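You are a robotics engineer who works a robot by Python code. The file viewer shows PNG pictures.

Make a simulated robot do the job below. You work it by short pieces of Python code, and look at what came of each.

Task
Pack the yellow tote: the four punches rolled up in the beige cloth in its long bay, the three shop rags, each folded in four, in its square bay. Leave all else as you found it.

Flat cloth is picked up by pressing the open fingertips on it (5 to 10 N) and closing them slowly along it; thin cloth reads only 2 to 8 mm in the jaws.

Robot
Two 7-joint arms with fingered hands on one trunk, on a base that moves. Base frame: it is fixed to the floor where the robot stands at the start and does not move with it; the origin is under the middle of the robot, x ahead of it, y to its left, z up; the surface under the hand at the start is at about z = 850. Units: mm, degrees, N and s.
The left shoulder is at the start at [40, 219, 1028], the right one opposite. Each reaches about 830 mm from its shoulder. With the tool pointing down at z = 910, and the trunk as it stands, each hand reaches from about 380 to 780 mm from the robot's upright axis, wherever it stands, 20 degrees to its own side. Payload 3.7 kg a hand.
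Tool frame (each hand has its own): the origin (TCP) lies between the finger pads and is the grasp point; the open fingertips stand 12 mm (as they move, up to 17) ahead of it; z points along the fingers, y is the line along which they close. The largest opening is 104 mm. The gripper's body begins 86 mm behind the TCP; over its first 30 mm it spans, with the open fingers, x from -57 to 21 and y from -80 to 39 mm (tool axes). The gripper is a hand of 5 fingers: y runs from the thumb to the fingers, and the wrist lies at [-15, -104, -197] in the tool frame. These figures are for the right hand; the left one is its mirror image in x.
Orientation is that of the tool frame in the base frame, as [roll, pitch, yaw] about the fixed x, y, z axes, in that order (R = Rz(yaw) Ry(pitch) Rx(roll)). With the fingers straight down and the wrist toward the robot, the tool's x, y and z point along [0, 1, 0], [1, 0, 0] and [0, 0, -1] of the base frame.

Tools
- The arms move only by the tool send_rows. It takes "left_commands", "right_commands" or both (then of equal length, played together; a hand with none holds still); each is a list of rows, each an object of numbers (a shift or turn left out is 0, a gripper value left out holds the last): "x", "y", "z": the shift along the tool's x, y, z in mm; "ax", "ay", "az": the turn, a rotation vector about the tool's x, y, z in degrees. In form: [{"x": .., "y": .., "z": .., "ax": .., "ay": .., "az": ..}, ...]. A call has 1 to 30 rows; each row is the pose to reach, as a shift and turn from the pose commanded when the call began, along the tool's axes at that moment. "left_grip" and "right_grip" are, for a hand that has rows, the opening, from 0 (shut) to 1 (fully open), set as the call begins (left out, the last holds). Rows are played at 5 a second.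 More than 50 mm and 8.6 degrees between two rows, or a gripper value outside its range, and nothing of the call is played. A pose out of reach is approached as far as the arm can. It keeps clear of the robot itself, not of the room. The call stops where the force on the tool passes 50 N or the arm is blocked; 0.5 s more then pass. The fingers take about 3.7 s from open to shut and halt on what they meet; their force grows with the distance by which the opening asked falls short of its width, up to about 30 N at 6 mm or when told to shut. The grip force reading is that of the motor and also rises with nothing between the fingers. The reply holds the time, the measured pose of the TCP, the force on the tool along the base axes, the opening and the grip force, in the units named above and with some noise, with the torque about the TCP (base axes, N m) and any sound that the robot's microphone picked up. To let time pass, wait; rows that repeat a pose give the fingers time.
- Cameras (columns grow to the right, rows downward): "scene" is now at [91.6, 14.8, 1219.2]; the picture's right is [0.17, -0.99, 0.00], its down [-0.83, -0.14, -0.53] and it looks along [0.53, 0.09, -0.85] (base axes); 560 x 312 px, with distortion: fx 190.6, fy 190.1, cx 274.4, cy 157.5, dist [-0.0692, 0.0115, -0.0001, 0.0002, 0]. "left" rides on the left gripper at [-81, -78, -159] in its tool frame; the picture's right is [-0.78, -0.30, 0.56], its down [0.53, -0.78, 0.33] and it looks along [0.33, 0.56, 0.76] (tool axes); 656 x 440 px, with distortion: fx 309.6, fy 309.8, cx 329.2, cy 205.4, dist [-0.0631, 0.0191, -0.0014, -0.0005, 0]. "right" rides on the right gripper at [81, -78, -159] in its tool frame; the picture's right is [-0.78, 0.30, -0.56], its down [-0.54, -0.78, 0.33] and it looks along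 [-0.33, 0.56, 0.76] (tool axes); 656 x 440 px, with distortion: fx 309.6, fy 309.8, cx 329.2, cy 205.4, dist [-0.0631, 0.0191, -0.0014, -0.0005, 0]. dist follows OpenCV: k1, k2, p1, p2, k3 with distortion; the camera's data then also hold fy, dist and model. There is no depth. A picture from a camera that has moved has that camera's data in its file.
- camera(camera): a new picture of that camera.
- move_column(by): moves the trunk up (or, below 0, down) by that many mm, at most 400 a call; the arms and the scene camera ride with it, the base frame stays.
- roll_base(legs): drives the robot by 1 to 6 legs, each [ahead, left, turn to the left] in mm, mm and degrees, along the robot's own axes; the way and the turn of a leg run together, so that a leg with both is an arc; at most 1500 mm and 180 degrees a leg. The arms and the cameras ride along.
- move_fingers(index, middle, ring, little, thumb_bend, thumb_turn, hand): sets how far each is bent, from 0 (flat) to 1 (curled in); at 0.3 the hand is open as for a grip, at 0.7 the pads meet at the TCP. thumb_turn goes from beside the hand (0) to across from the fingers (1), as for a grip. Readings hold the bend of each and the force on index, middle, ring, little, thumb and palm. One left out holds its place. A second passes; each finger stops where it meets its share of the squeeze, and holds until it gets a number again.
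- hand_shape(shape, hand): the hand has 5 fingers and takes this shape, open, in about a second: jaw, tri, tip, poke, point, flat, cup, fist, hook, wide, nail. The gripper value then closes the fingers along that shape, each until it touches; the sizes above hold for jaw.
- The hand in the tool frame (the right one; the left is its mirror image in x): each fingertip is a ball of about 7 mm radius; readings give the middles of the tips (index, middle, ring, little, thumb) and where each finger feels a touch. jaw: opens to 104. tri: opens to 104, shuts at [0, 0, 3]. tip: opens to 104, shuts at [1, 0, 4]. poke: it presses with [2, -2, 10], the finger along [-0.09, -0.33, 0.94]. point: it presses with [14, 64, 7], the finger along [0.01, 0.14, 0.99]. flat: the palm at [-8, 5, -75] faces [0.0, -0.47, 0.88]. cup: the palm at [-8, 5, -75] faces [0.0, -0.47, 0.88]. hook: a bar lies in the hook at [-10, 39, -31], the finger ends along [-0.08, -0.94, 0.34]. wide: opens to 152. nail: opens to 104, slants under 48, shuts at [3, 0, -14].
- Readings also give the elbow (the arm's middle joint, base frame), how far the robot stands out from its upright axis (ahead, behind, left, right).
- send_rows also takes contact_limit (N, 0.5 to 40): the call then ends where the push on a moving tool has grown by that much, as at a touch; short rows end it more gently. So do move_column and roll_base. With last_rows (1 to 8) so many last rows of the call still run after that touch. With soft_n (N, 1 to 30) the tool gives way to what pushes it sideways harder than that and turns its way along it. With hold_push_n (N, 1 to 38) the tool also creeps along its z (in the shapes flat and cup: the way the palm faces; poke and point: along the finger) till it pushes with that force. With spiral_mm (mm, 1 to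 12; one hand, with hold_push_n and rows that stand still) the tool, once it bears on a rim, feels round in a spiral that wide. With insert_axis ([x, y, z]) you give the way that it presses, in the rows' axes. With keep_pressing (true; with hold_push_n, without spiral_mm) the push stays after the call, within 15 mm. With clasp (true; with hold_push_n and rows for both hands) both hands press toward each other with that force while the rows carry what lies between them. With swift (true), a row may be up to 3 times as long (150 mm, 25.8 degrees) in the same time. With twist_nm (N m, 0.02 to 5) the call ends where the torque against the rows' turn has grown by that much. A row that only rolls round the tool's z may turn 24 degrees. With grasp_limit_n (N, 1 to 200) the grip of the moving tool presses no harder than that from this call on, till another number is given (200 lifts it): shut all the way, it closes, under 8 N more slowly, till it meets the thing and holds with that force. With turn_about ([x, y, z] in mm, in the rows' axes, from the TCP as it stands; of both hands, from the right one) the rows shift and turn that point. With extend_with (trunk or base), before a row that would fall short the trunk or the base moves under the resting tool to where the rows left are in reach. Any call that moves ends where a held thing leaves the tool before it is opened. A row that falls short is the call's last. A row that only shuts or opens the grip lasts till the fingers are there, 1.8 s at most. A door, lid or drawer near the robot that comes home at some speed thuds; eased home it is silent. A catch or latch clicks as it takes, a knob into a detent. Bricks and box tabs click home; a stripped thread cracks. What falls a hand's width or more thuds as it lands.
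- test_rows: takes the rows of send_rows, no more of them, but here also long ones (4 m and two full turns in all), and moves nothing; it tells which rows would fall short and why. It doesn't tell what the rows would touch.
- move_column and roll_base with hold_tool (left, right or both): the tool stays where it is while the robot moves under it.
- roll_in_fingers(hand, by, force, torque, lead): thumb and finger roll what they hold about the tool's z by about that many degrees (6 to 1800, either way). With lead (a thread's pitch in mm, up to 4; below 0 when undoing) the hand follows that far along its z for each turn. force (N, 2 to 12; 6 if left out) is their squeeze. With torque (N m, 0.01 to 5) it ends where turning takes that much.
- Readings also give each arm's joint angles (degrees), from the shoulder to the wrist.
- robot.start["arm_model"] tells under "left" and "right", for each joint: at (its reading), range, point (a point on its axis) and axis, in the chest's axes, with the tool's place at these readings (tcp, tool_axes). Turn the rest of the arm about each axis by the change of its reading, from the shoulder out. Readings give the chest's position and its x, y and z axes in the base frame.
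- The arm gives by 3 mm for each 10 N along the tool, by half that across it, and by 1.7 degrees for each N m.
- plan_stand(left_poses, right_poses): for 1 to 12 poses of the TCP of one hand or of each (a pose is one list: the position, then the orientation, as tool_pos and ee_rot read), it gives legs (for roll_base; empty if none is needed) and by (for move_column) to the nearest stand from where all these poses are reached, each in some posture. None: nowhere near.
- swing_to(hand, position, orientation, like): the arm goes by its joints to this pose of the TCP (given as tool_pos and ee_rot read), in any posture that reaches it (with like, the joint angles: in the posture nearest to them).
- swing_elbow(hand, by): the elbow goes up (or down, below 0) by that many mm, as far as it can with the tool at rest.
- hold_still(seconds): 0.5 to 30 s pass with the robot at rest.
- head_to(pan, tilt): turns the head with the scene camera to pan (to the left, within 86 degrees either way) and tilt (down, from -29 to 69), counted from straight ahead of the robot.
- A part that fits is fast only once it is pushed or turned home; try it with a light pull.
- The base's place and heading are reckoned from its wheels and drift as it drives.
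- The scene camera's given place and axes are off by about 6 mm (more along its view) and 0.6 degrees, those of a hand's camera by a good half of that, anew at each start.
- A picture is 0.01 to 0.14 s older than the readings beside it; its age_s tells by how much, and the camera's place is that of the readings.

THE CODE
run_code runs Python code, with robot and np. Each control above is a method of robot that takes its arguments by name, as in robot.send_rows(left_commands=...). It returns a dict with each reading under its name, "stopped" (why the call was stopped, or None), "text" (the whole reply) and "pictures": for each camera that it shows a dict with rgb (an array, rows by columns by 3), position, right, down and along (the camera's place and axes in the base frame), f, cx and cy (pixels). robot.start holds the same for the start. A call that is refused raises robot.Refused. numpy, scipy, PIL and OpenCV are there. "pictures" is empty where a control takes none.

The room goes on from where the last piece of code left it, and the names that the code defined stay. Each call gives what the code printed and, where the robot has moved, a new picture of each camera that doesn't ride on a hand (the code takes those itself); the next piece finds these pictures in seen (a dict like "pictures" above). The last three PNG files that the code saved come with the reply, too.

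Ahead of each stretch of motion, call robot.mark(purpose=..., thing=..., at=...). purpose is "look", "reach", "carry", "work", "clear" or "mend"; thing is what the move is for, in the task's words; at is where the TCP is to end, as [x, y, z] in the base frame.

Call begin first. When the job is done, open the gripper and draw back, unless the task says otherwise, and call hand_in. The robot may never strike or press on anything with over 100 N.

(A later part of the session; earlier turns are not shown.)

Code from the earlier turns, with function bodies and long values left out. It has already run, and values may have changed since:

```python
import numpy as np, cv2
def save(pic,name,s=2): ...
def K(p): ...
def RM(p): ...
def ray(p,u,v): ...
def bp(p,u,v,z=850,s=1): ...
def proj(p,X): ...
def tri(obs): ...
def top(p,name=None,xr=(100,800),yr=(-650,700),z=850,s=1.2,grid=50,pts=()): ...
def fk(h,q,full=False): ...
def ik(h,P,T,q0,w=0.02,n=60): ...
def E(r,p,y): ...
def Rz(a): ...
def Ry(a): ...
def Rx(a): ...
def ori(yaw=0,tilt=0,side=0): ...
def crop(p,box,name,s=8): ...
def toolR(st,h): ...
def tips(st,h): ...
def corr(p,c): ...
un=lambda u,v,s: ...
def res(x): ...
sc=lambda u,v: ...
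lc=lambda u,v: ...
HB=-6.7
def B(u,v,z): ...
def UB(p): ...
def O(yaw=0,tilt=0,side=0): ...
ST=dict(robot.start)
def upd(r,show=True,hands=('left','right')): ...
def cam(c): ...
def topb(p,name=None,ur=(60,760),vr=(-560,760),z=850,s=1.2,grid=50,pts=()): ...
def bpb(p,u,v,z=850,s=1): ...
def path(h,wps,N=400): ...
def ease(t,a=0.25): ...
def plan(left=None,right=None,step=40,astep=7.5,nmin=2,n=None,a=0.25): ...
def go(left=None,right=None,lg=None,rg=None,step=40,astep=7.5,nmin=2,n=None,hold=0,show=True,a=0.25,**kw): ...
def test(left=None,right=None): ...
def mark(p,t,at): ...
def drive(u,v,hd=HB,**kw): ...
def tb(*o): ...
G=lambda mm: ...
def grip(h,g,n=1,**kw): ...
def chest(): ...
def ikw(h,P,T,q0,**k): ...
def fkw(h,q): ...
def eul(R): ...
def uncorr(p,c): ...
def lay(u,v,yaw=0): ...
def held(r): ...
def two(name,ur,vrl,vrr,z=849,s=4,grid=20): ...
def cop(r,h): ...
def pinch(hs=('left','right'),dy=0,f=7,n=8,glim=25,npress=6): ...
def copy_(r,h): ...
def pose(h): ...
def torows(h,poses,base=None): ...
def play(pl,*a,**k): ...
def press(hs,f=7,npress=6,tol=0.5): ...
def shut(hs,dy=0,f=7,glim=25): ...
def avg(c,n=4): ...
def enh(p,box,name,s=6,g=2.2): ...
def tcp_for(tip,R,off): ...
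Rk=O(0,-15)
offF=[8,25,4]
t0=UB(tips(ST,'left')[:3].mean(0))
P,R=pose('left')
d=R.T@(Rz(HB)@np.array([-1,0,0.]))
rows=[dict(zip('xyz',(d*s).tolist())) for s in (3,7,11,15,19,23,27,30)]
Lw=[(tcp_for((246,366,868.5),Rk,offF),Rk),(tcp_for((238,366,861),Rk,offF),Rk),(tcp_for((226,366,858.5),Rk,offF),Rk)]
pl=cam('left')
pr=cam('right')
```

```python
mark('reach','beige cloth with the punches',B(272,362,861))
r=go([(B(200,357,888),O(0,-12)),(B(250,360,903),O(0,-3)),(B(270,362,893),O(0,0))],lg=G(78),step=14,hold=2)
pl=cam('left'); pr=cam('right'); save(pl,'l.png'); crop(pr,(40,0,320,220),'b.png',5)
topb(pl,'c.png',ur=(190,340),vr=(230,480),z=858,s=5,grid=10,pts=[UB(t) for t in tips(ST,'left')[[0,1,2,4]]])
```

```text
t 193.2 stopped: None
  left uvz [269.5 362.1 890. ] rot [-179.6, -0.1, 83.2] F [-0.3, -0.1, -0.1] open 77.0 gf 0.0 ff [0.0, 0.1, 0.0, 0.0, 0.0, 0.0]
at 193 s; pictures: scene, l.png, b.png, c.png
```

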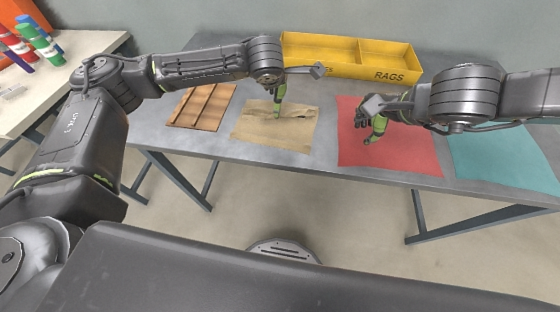

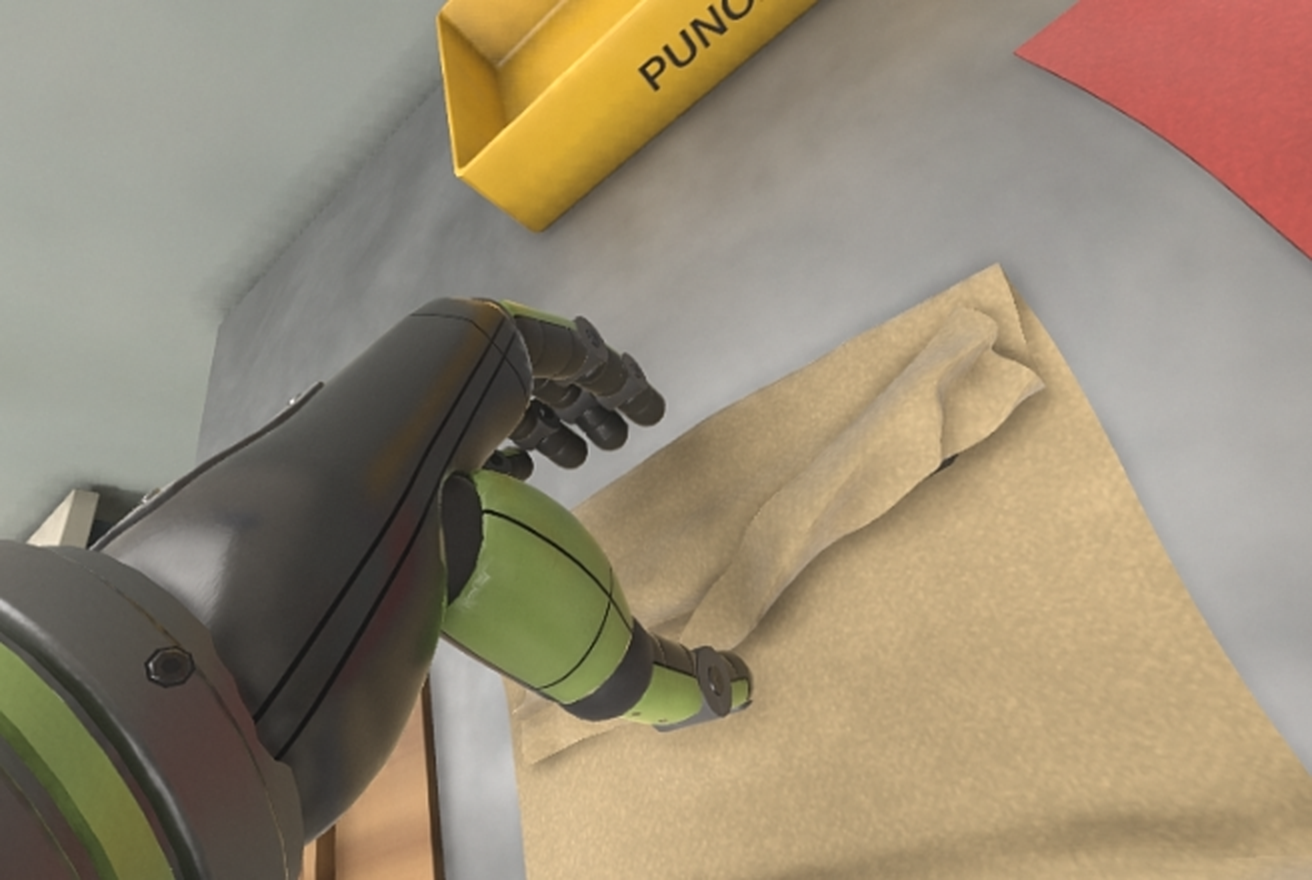

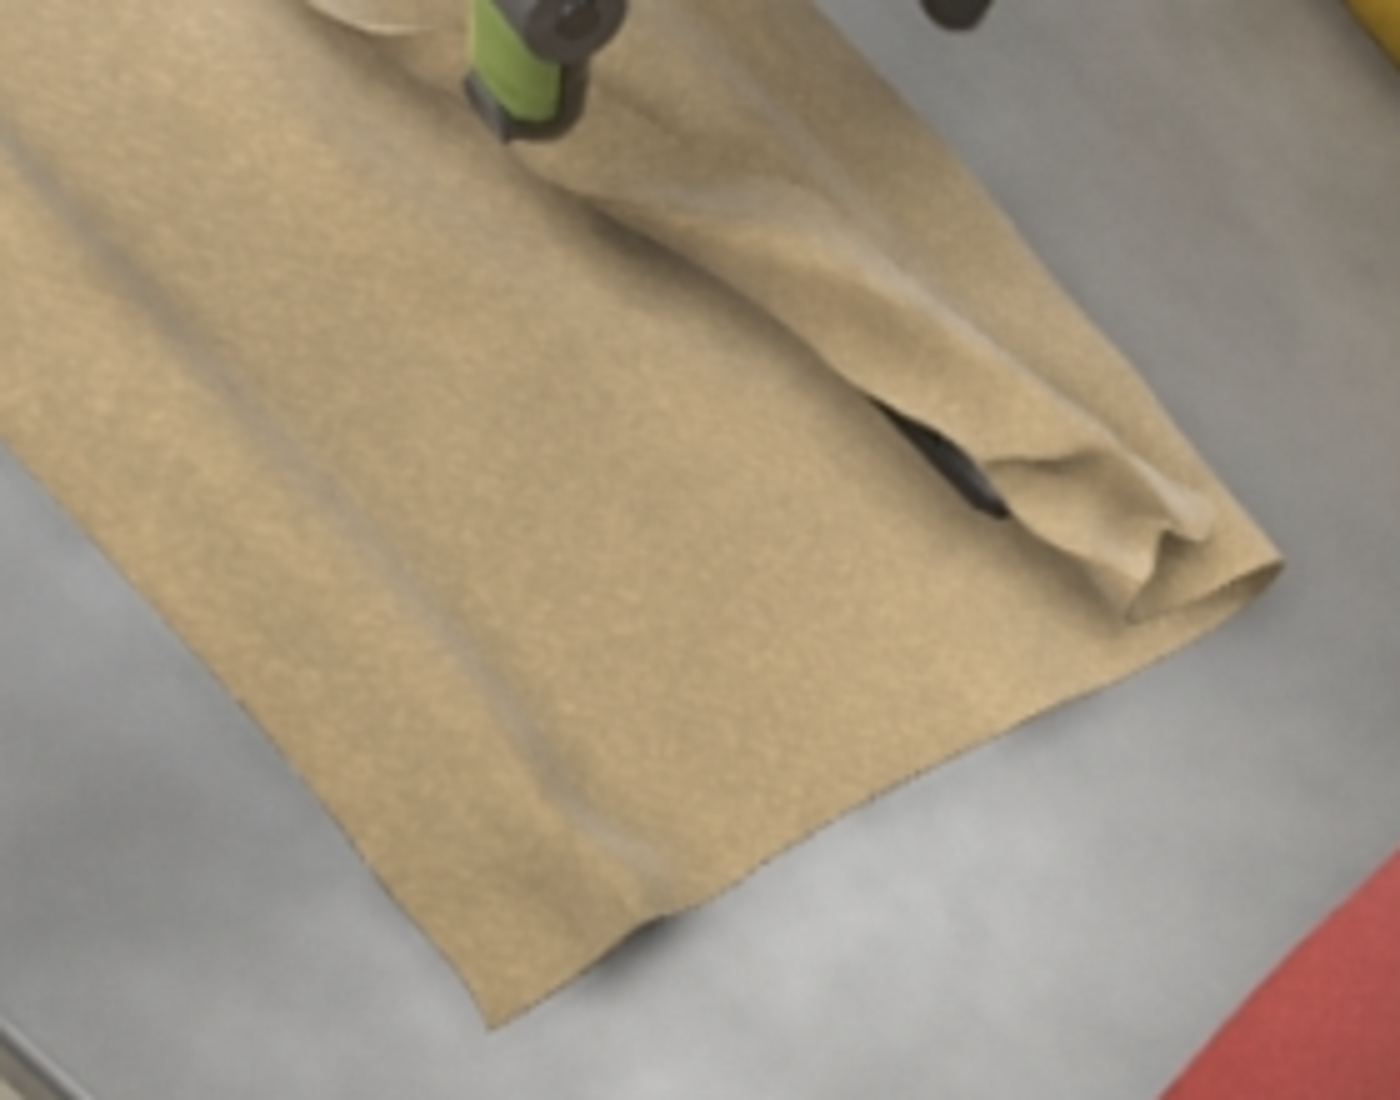

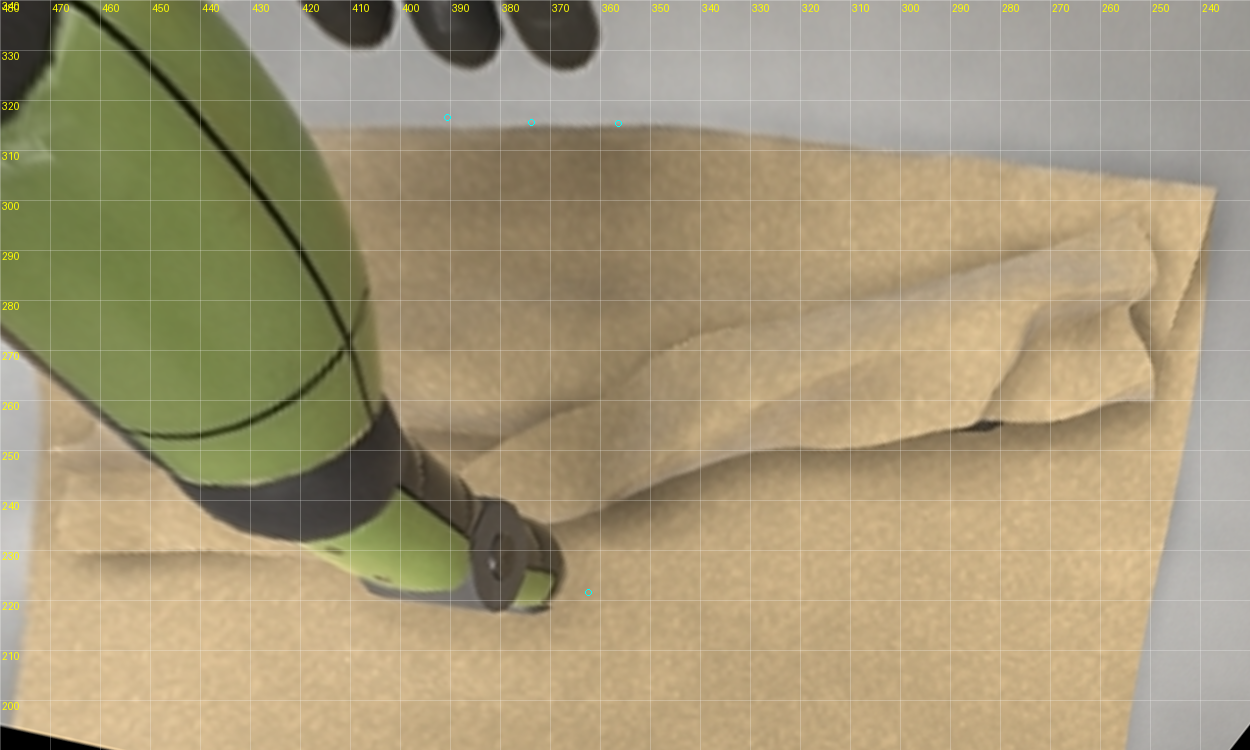

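```python
mark('work','beige cloth with the punches',B(279,364,861))
r=go([(B(279,364,872),O(0,0)),(B(279,364,857),O(0,0))],step=7,contact_limit=2)
z=UB(ST['left_tool_pos'])[2]; print(cop(r,'left'))
r=upd(robot.send_rows(left_commands=[{'z':-1.0}]*8,left_grip=0,grasp_limit_n=9),hands=('left',)); print(r['left_fingertips'],r.get('left_touch'))
pl=cam('left'); pr=cam('right'); save(pl,'l.png'); crop(pr,(40,0,320,220),'b.png',5)
```

```text
t 195.6 stopped: stopped in row 7 (left hand): the force on the tool changed by as much as was asked; the commanded pose now lies on the row's line, as far along as the tool got
  left uvz [278.7 364.7 859.3] rot [-180.0, 0.4, 83.2] F [-0.2, -0.2, 0.7] open 76.2 gf 0.0 ff [0.0, 0.2, 0.0, 0.1, 0.1, 0.0]
F 0.7 cop x 32 y -1
t 199.8 stopped: None
  left uvz [278.4 364.2 860.9] rot [-179.9, 0.4, 83.2] F [-1.1, 0.1, 2.0] open 50.4 gf 8.2 ff [0.3, 0.1, 0.0, 0.1, 0.1, 0.0]
[[-6.3, 26.9, 4.3], [12.2, 26.1, 3.9], [27.2, 24.1, 1.1], [42.8, 43.1, -12.8], [-0.6, -41.5, 2.5]] None
at 200 s; pictures: scene, l.png, b.png
```

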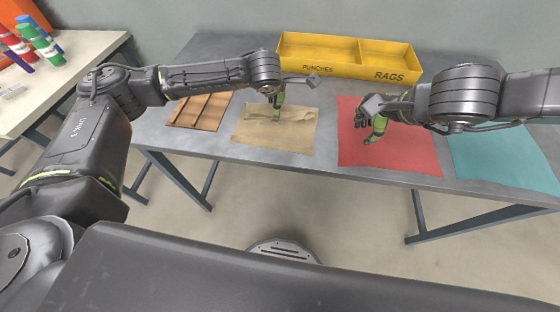

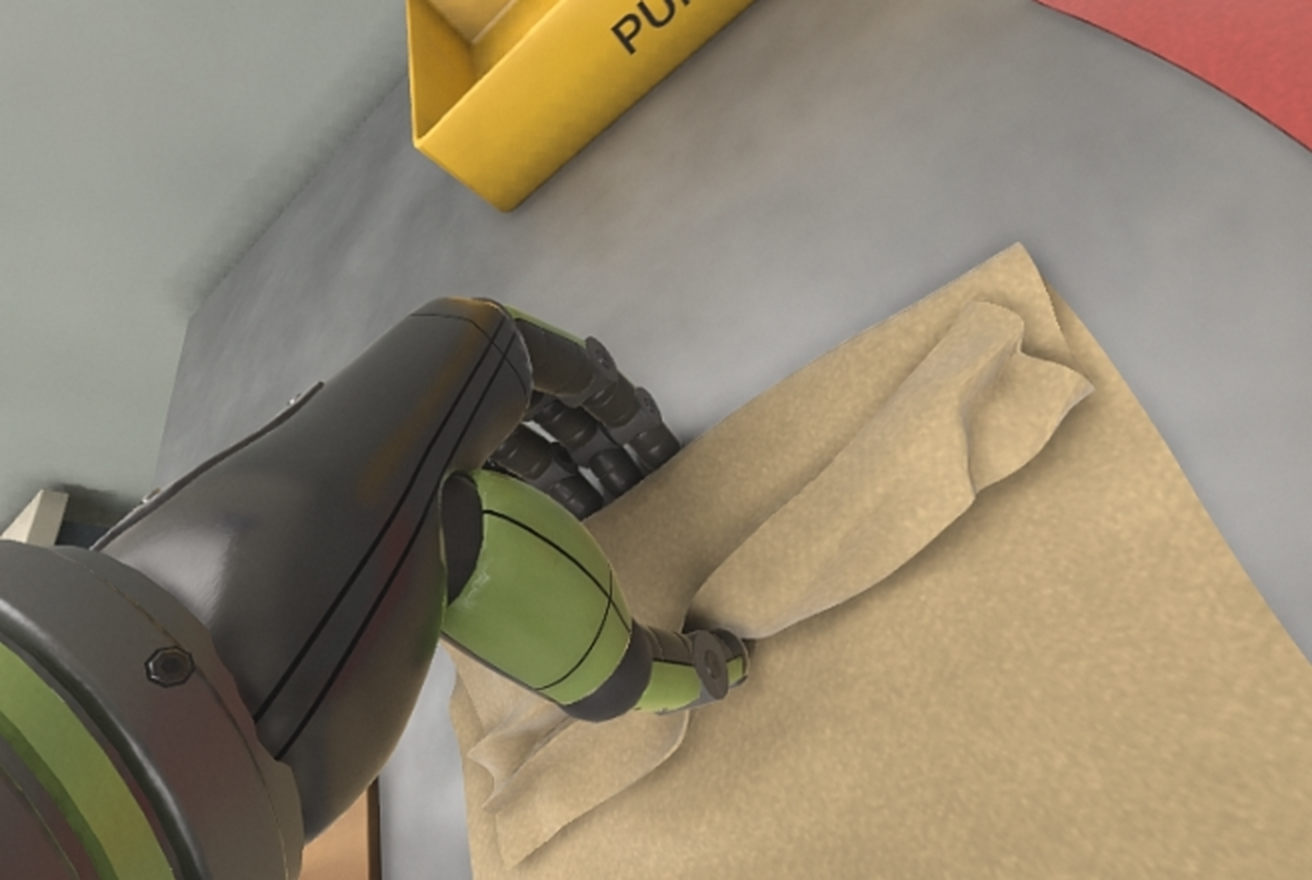

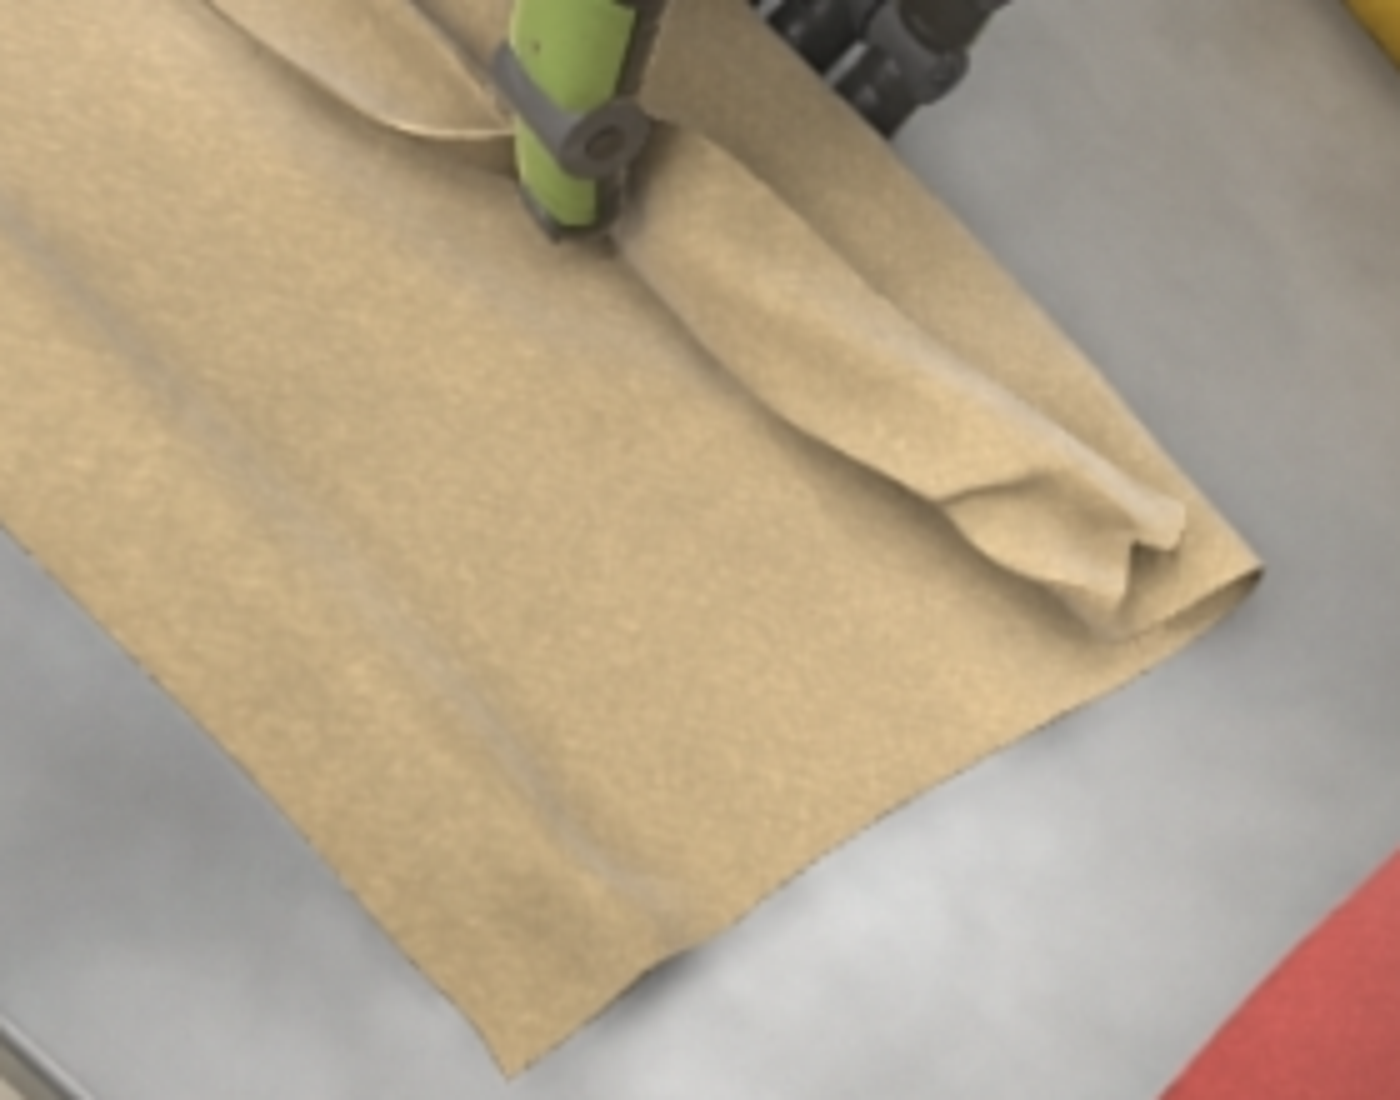

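```python
rows=[{'ax':a,'z':z} for a,z in ((2,0),(5,-0.5),(9,-1),(13,-1),(17,-1),(21,-1),(24,-1),(25,-1),(25,-1),(25,-1),(25,-1))]
r=upd(robot.send_rows(left_commands=rows,turn_about=[0,26,4]),hands=('left',)); print(r['left_fingertips'],r.get('left_touch'))
pl=cam('left'); pr=cam('right'); save(pl,'l.png'); crop(pr,(40,0,320,220),'b.png',5)
```

```text
t 202.5 stopped: None
  left uvz [283.3 364.1 871.9] rot [-154.9, 0.4, 83.1] F [1.5, 0.4, -0.4] open 10.1 gf 9.1 ff [0.1, 0.1, 0.0, 0.0, 0.0, 0.1]
[[-5.7, 6.0, 3.4], [10.7, 2.8, 2.6], [27.3, 22.1, -0.5], [42.8, 43.1, -12.8], [-1.2, -10.7, 1.7]] None
at 203 s; pictures: scene, l.png, b.png
```

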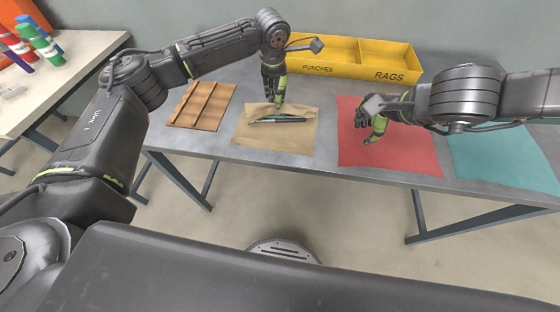

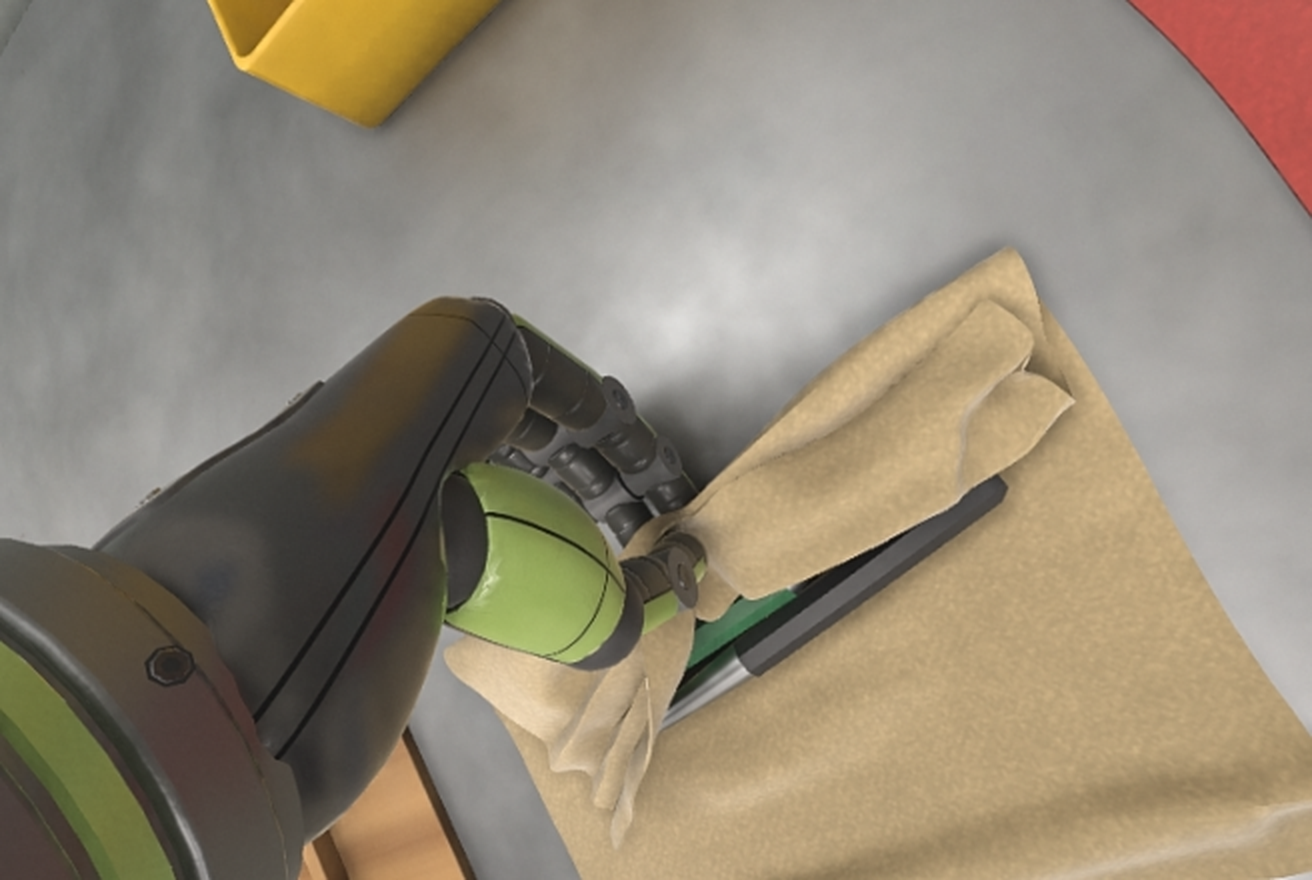

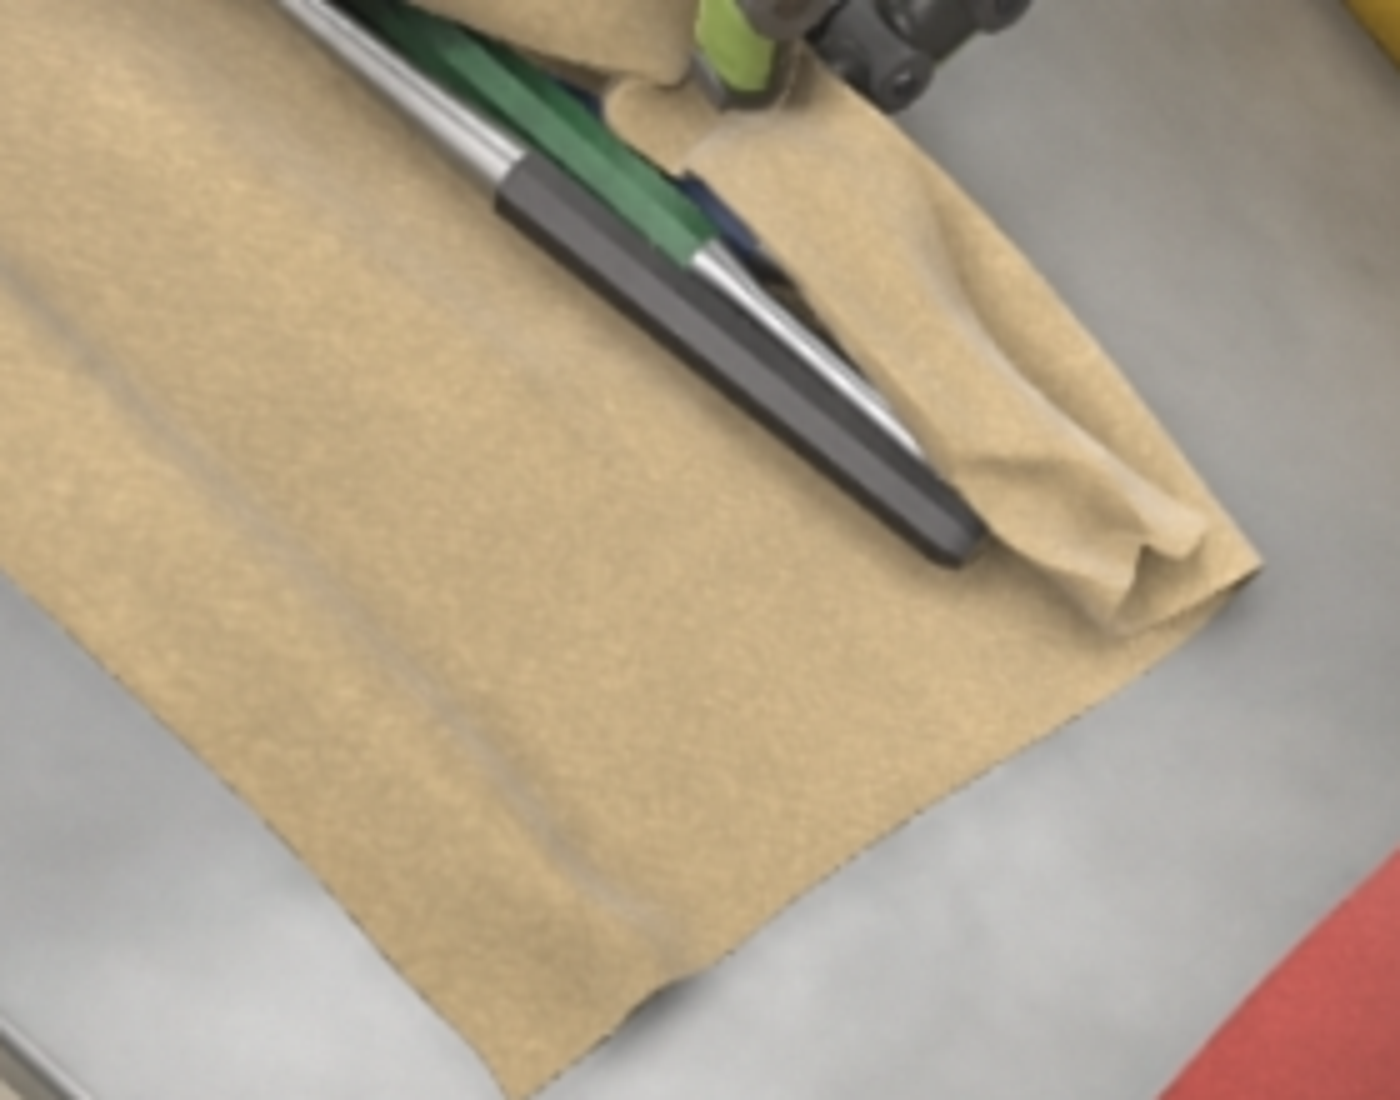

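```python
print(bpb(pl,750,660,856,2),bpb(pl,1000,487,856,2))
mark('mend','beige cloth',B(258,364,866))
rows=[{'ax':-a,'z':0} for a in (4,11,18,25,30,32)]
r=upd(robot.send_rows(left_commands=rows,turn_about=[-1,-10.7,1.7]),hands=('left',)); print(UB(tips(ST,'left')[4]))
r=upd(robot.send_rows(left_commands=[{'x':0}]*4,hold_push_n=2.5),hands=('left',)); print(UB(tips(ST,'left')[4]))
P,R=pose('left'); d=R.T@(Rz(HB)@np.array([-1,0,0.]))
rows=[dict(zip('xyz',(d*s).tolist())) for s in (1,2,4,6,8,10,12,13)]
r=upd(robot.send_rows(left_commands=rows,left_grip=G(36),hold_push_n=2.5),hands=('left',)); print(UB(tips(ST,'left')[4]))
pl=cam('left'); pr=cam('right'); save(pl,'l.png'); crop(pr,(40,0,320,220),'b.png',5)
```

```text
[233.  369.5 856. ] [244.3 277.1 856. ]
t 204.1 stopped: None
  left uvz [282.6 364.5 877.8] rot [173.1, 0.4, 83.4] F [-0.4, -0.3, 0.0] open 4.2 gf 8.9 ff [0.0, 0.0, 0.0, 0.0, 0.0, 0.1]
[271.5 363.8 874.9]
t 205.1 stopped: None
  left uvz [283.5 364.3 875.6] rot [173.3, 0.4, 83.3] F [-0.4, -0.4, 1.6] open 4.2 gf 9.1 ff [0.1, 0.1, 0.0, 0.0, 0.0, 0.0]
[272.4 363.6 872.8]
t 207.1 stopped: None
  left uvz [270.9 363.9 873.6] rot [173.0, 0.2, 83.4] F [-0.1, -0.2, 0.5] open 35.0 gf 0.1 ff [0.1, 0.0, 0.0, 0.1, 0.1, 0.1]
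[243.5 363.2 866.1]
at 207 s; pictures: scene, l.png, b.png
```

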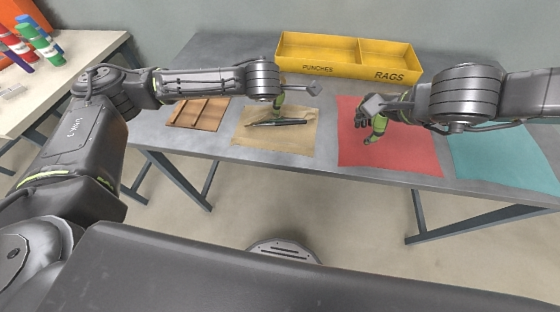

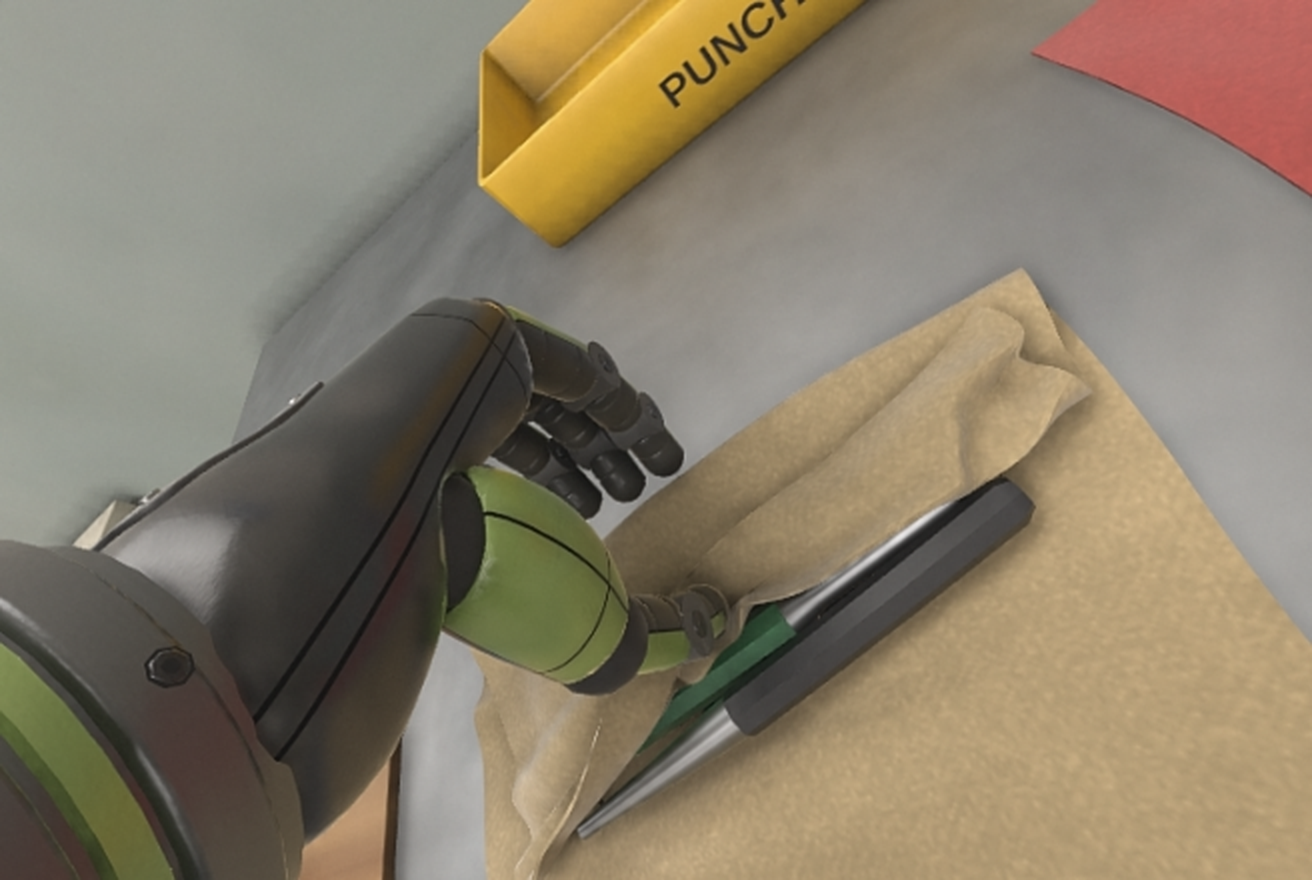

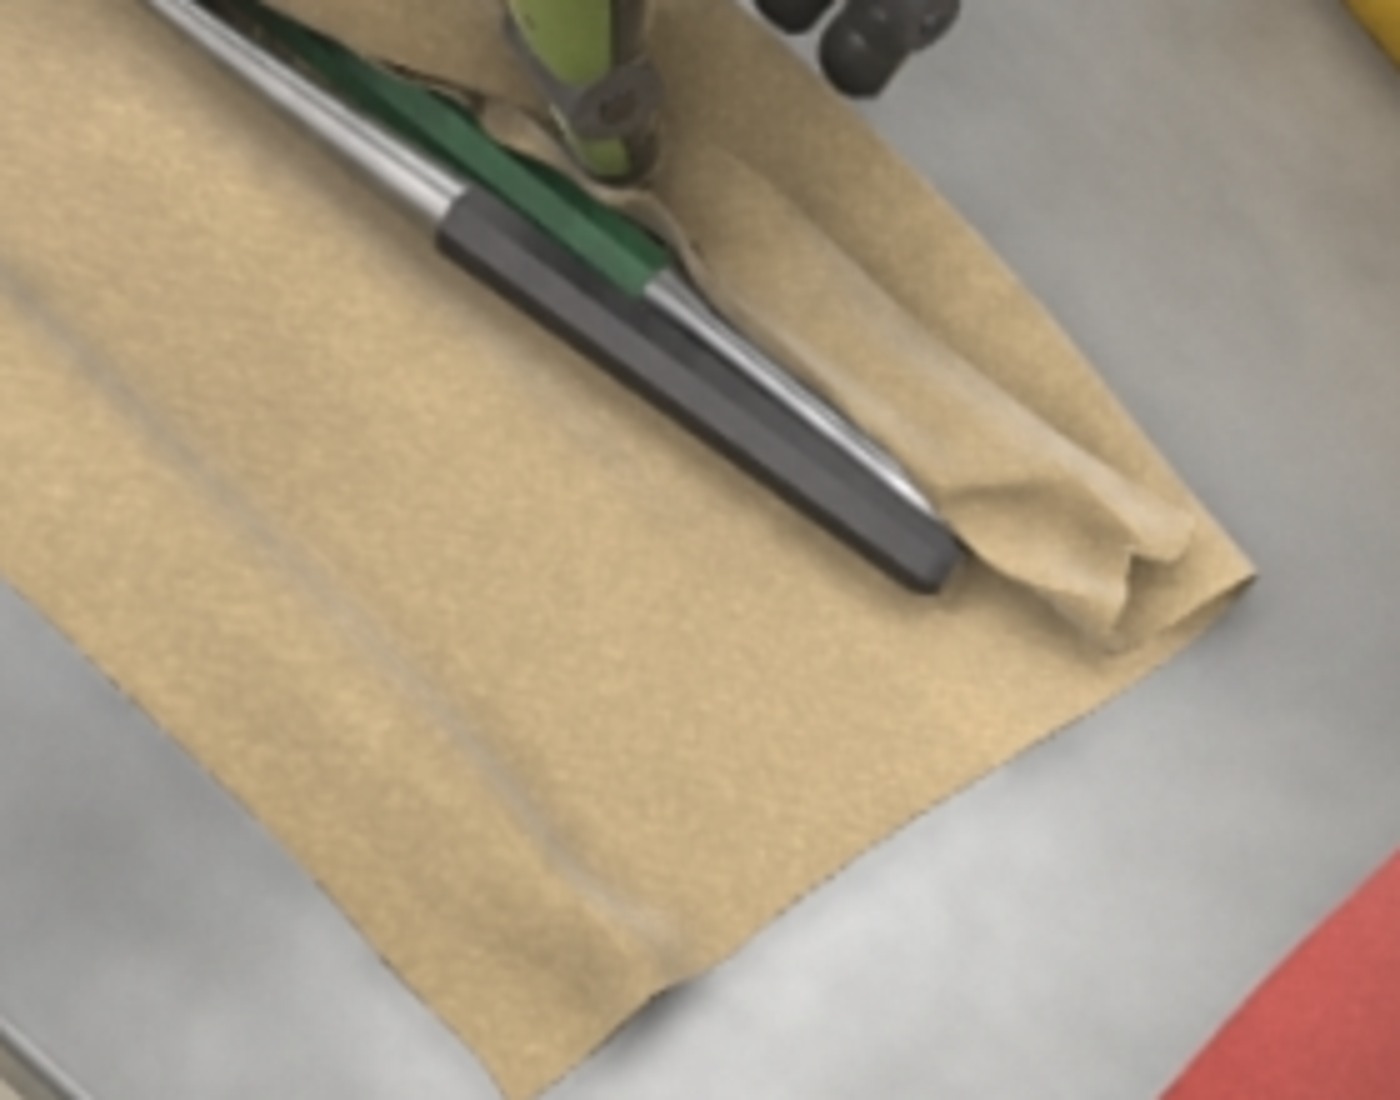

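```python
mark('mend','beige cloth',B(250,400,915))
r=go([(B(272,366,895),O(0,4)),(B(250,410,915),O(-5,0))],step=18)
pl=avg('left',3); pr=avg('right',3); save(pl,'l.png'); crop(pr,(20,0,320,240),'b.png',5)
topb(pl,'c.png',ur=(100,340),vr=(230,490),z=857,s=4.5,grid=10)
```

```text
t 208.9 stopped: None
  left uvz [249.8 410.8 915. ] rot [-179.8, 0.2, 78.0] F [-0.1, -0.2, -0.1] open 36.7 gf 0.0 ff [0.1, 0.0, 0.0, 0.0, 0.1, 0.1]
at 209 s; pictures: scene, l.png, b.png, c.png
```

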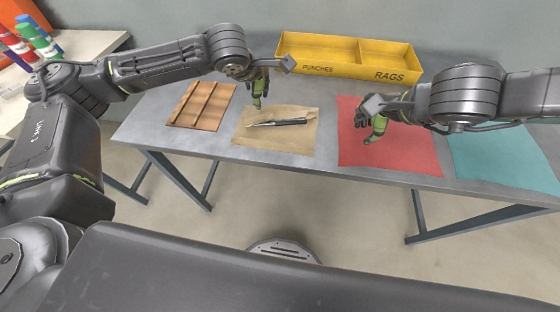

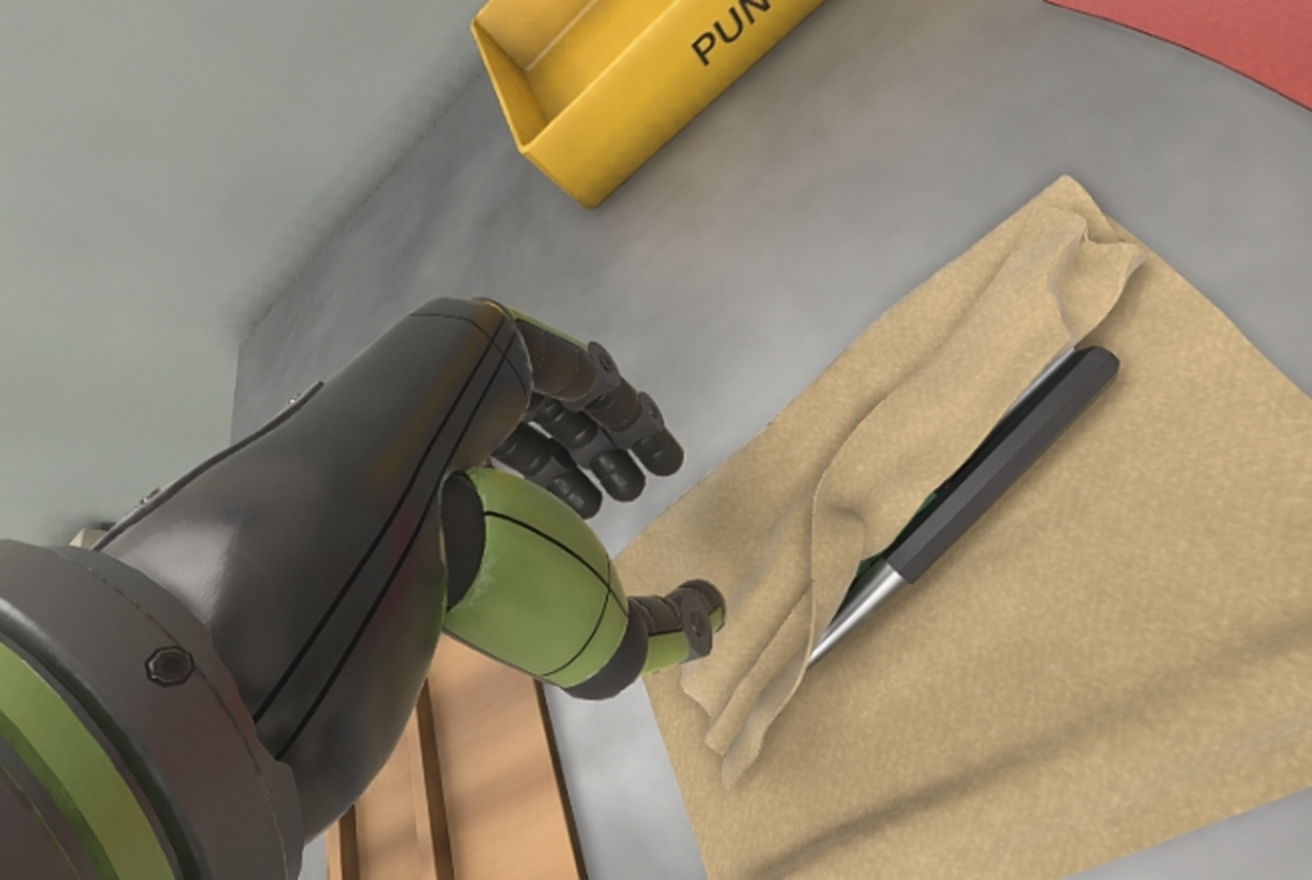

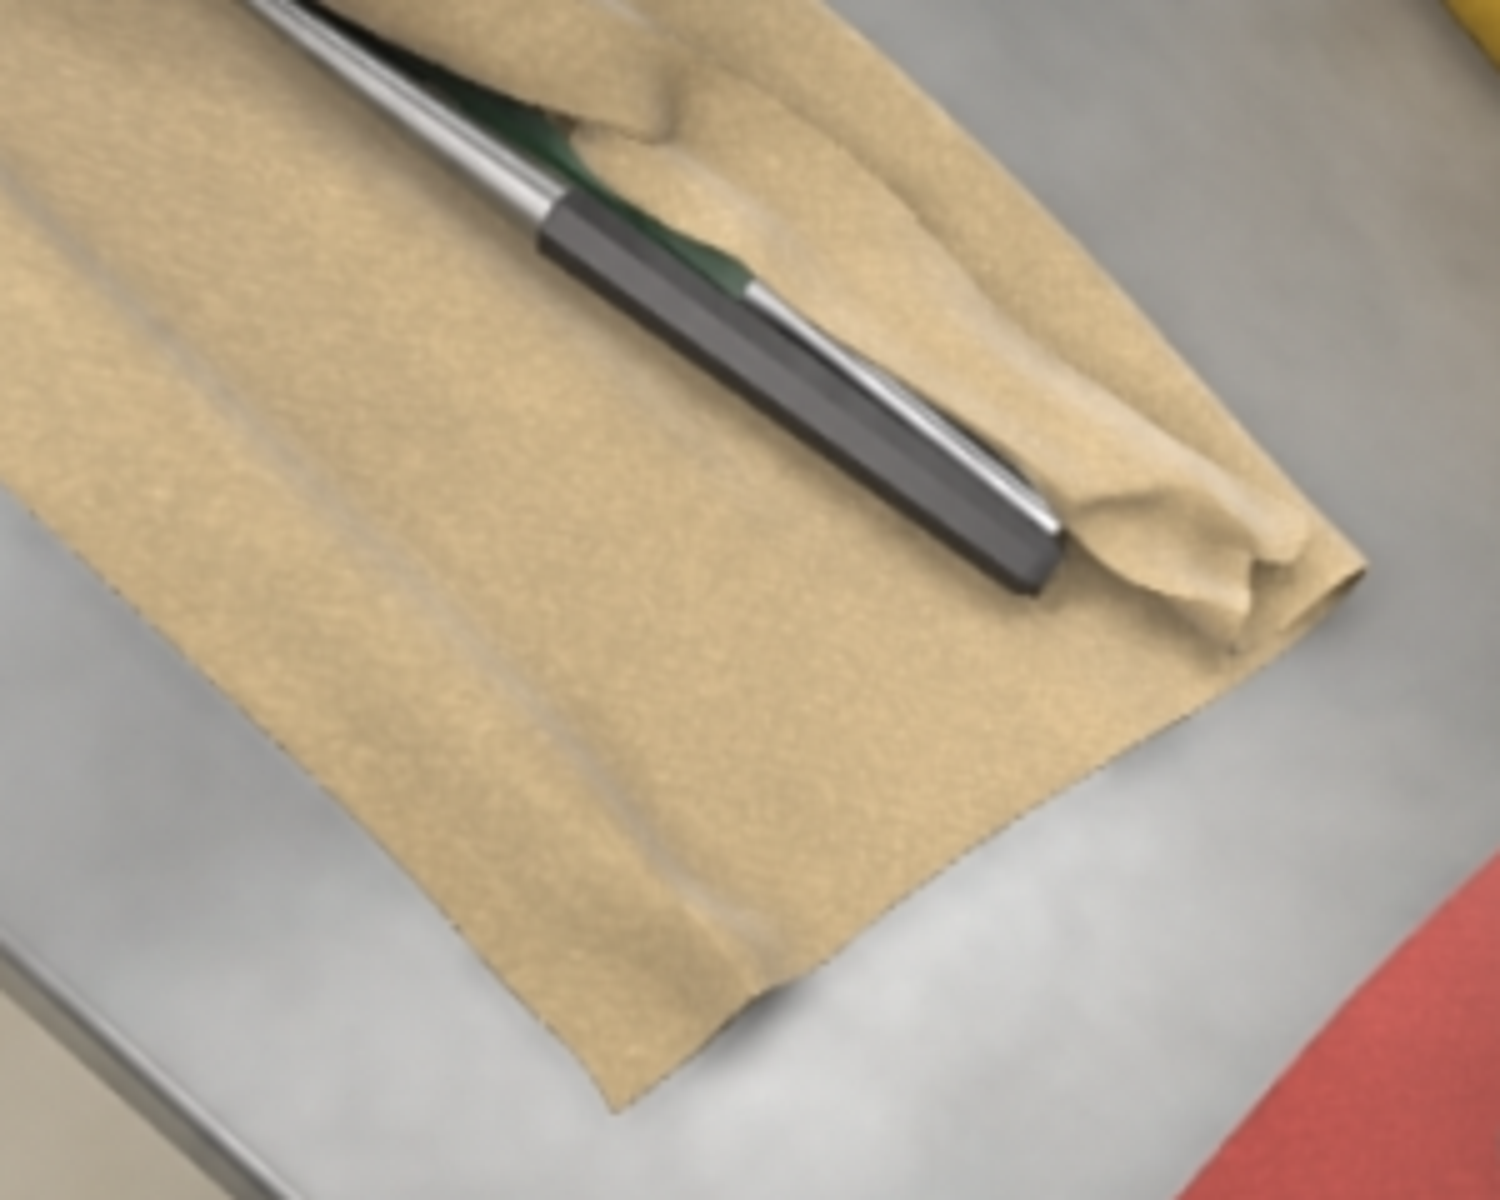

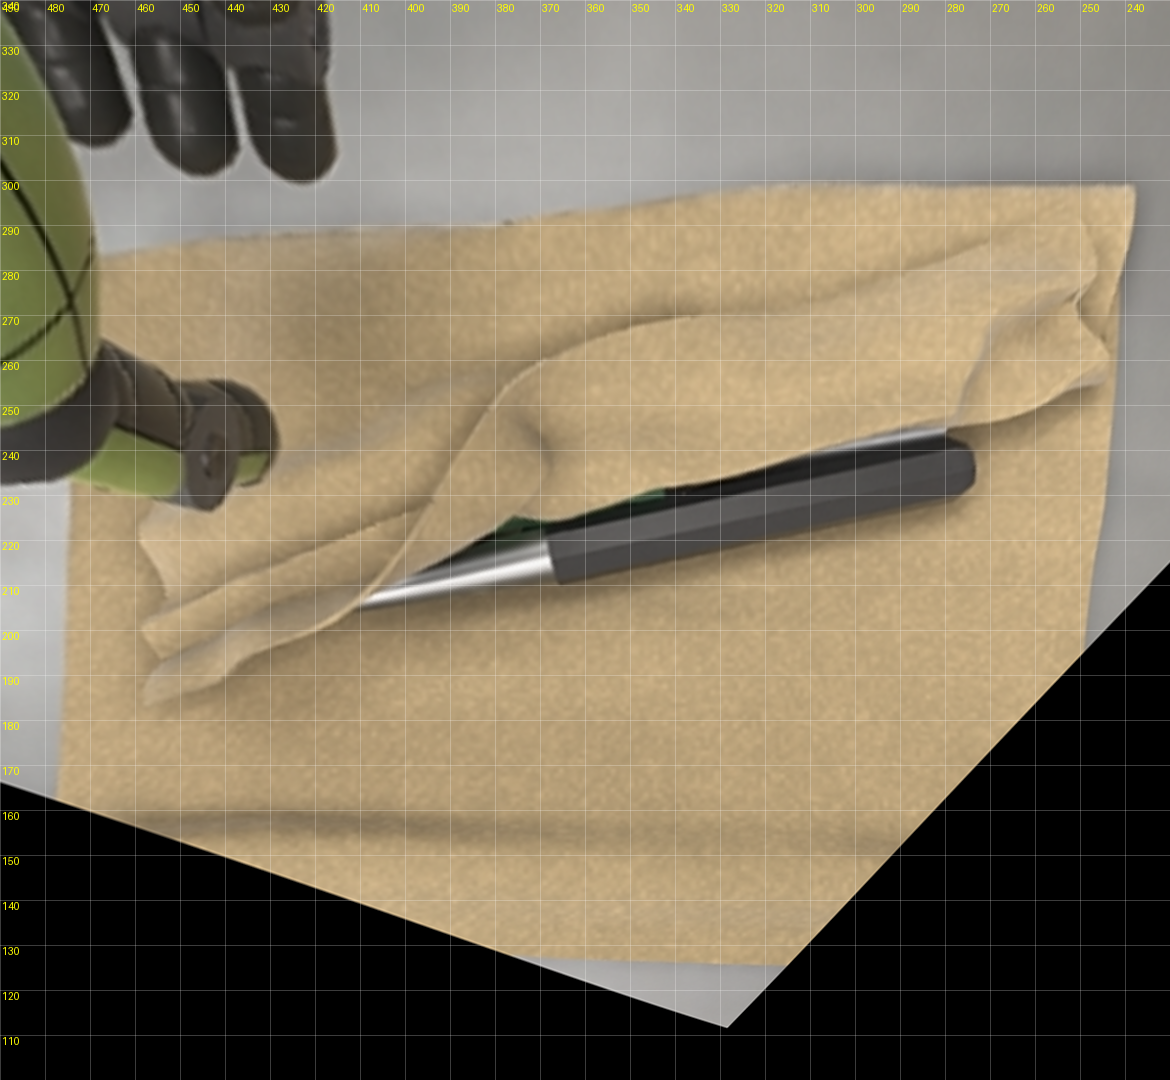

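```python
mark('mend','beige cloth',B(205,452,863))
Lw=[(B(215,448,902),O(-10,0)),(B(205,452,888),O(-10,0))]
Rw=[(B(235,225,915),O(12,0)),(B(272,263,888),O(10,0))]
r=go(Lw,Rw,lg=G(45),rg=G(40),step=28)
pl,pr=two('a.png',(170,320),(390,500),(220,330),z=858,s=6,grid=10); save(pl,'l.png'); save(pr,'r.png')
```

```text
t 211.8 stopped: None
  left uvz [205.  451.5 888. ] rot [179.8, 0.0, 73.5] F [-0.2, -0.5, 0.0] open 44.2 gf 0.1 ff [0.0, 0.1, 0.1, 0.1, 0.0, 0.1]
  right uvz [271.9 262.7 888.3] rot [-179.8, 0.3, 93.4] F [-0.5, -0.3, 0.0] open 39.2 gf 0.1 ff [0.0, 0.0, 0.1, 0.1, 0.0, 0.0]
at 212 s; pictures: scene, a.png, l.png, r.png
```

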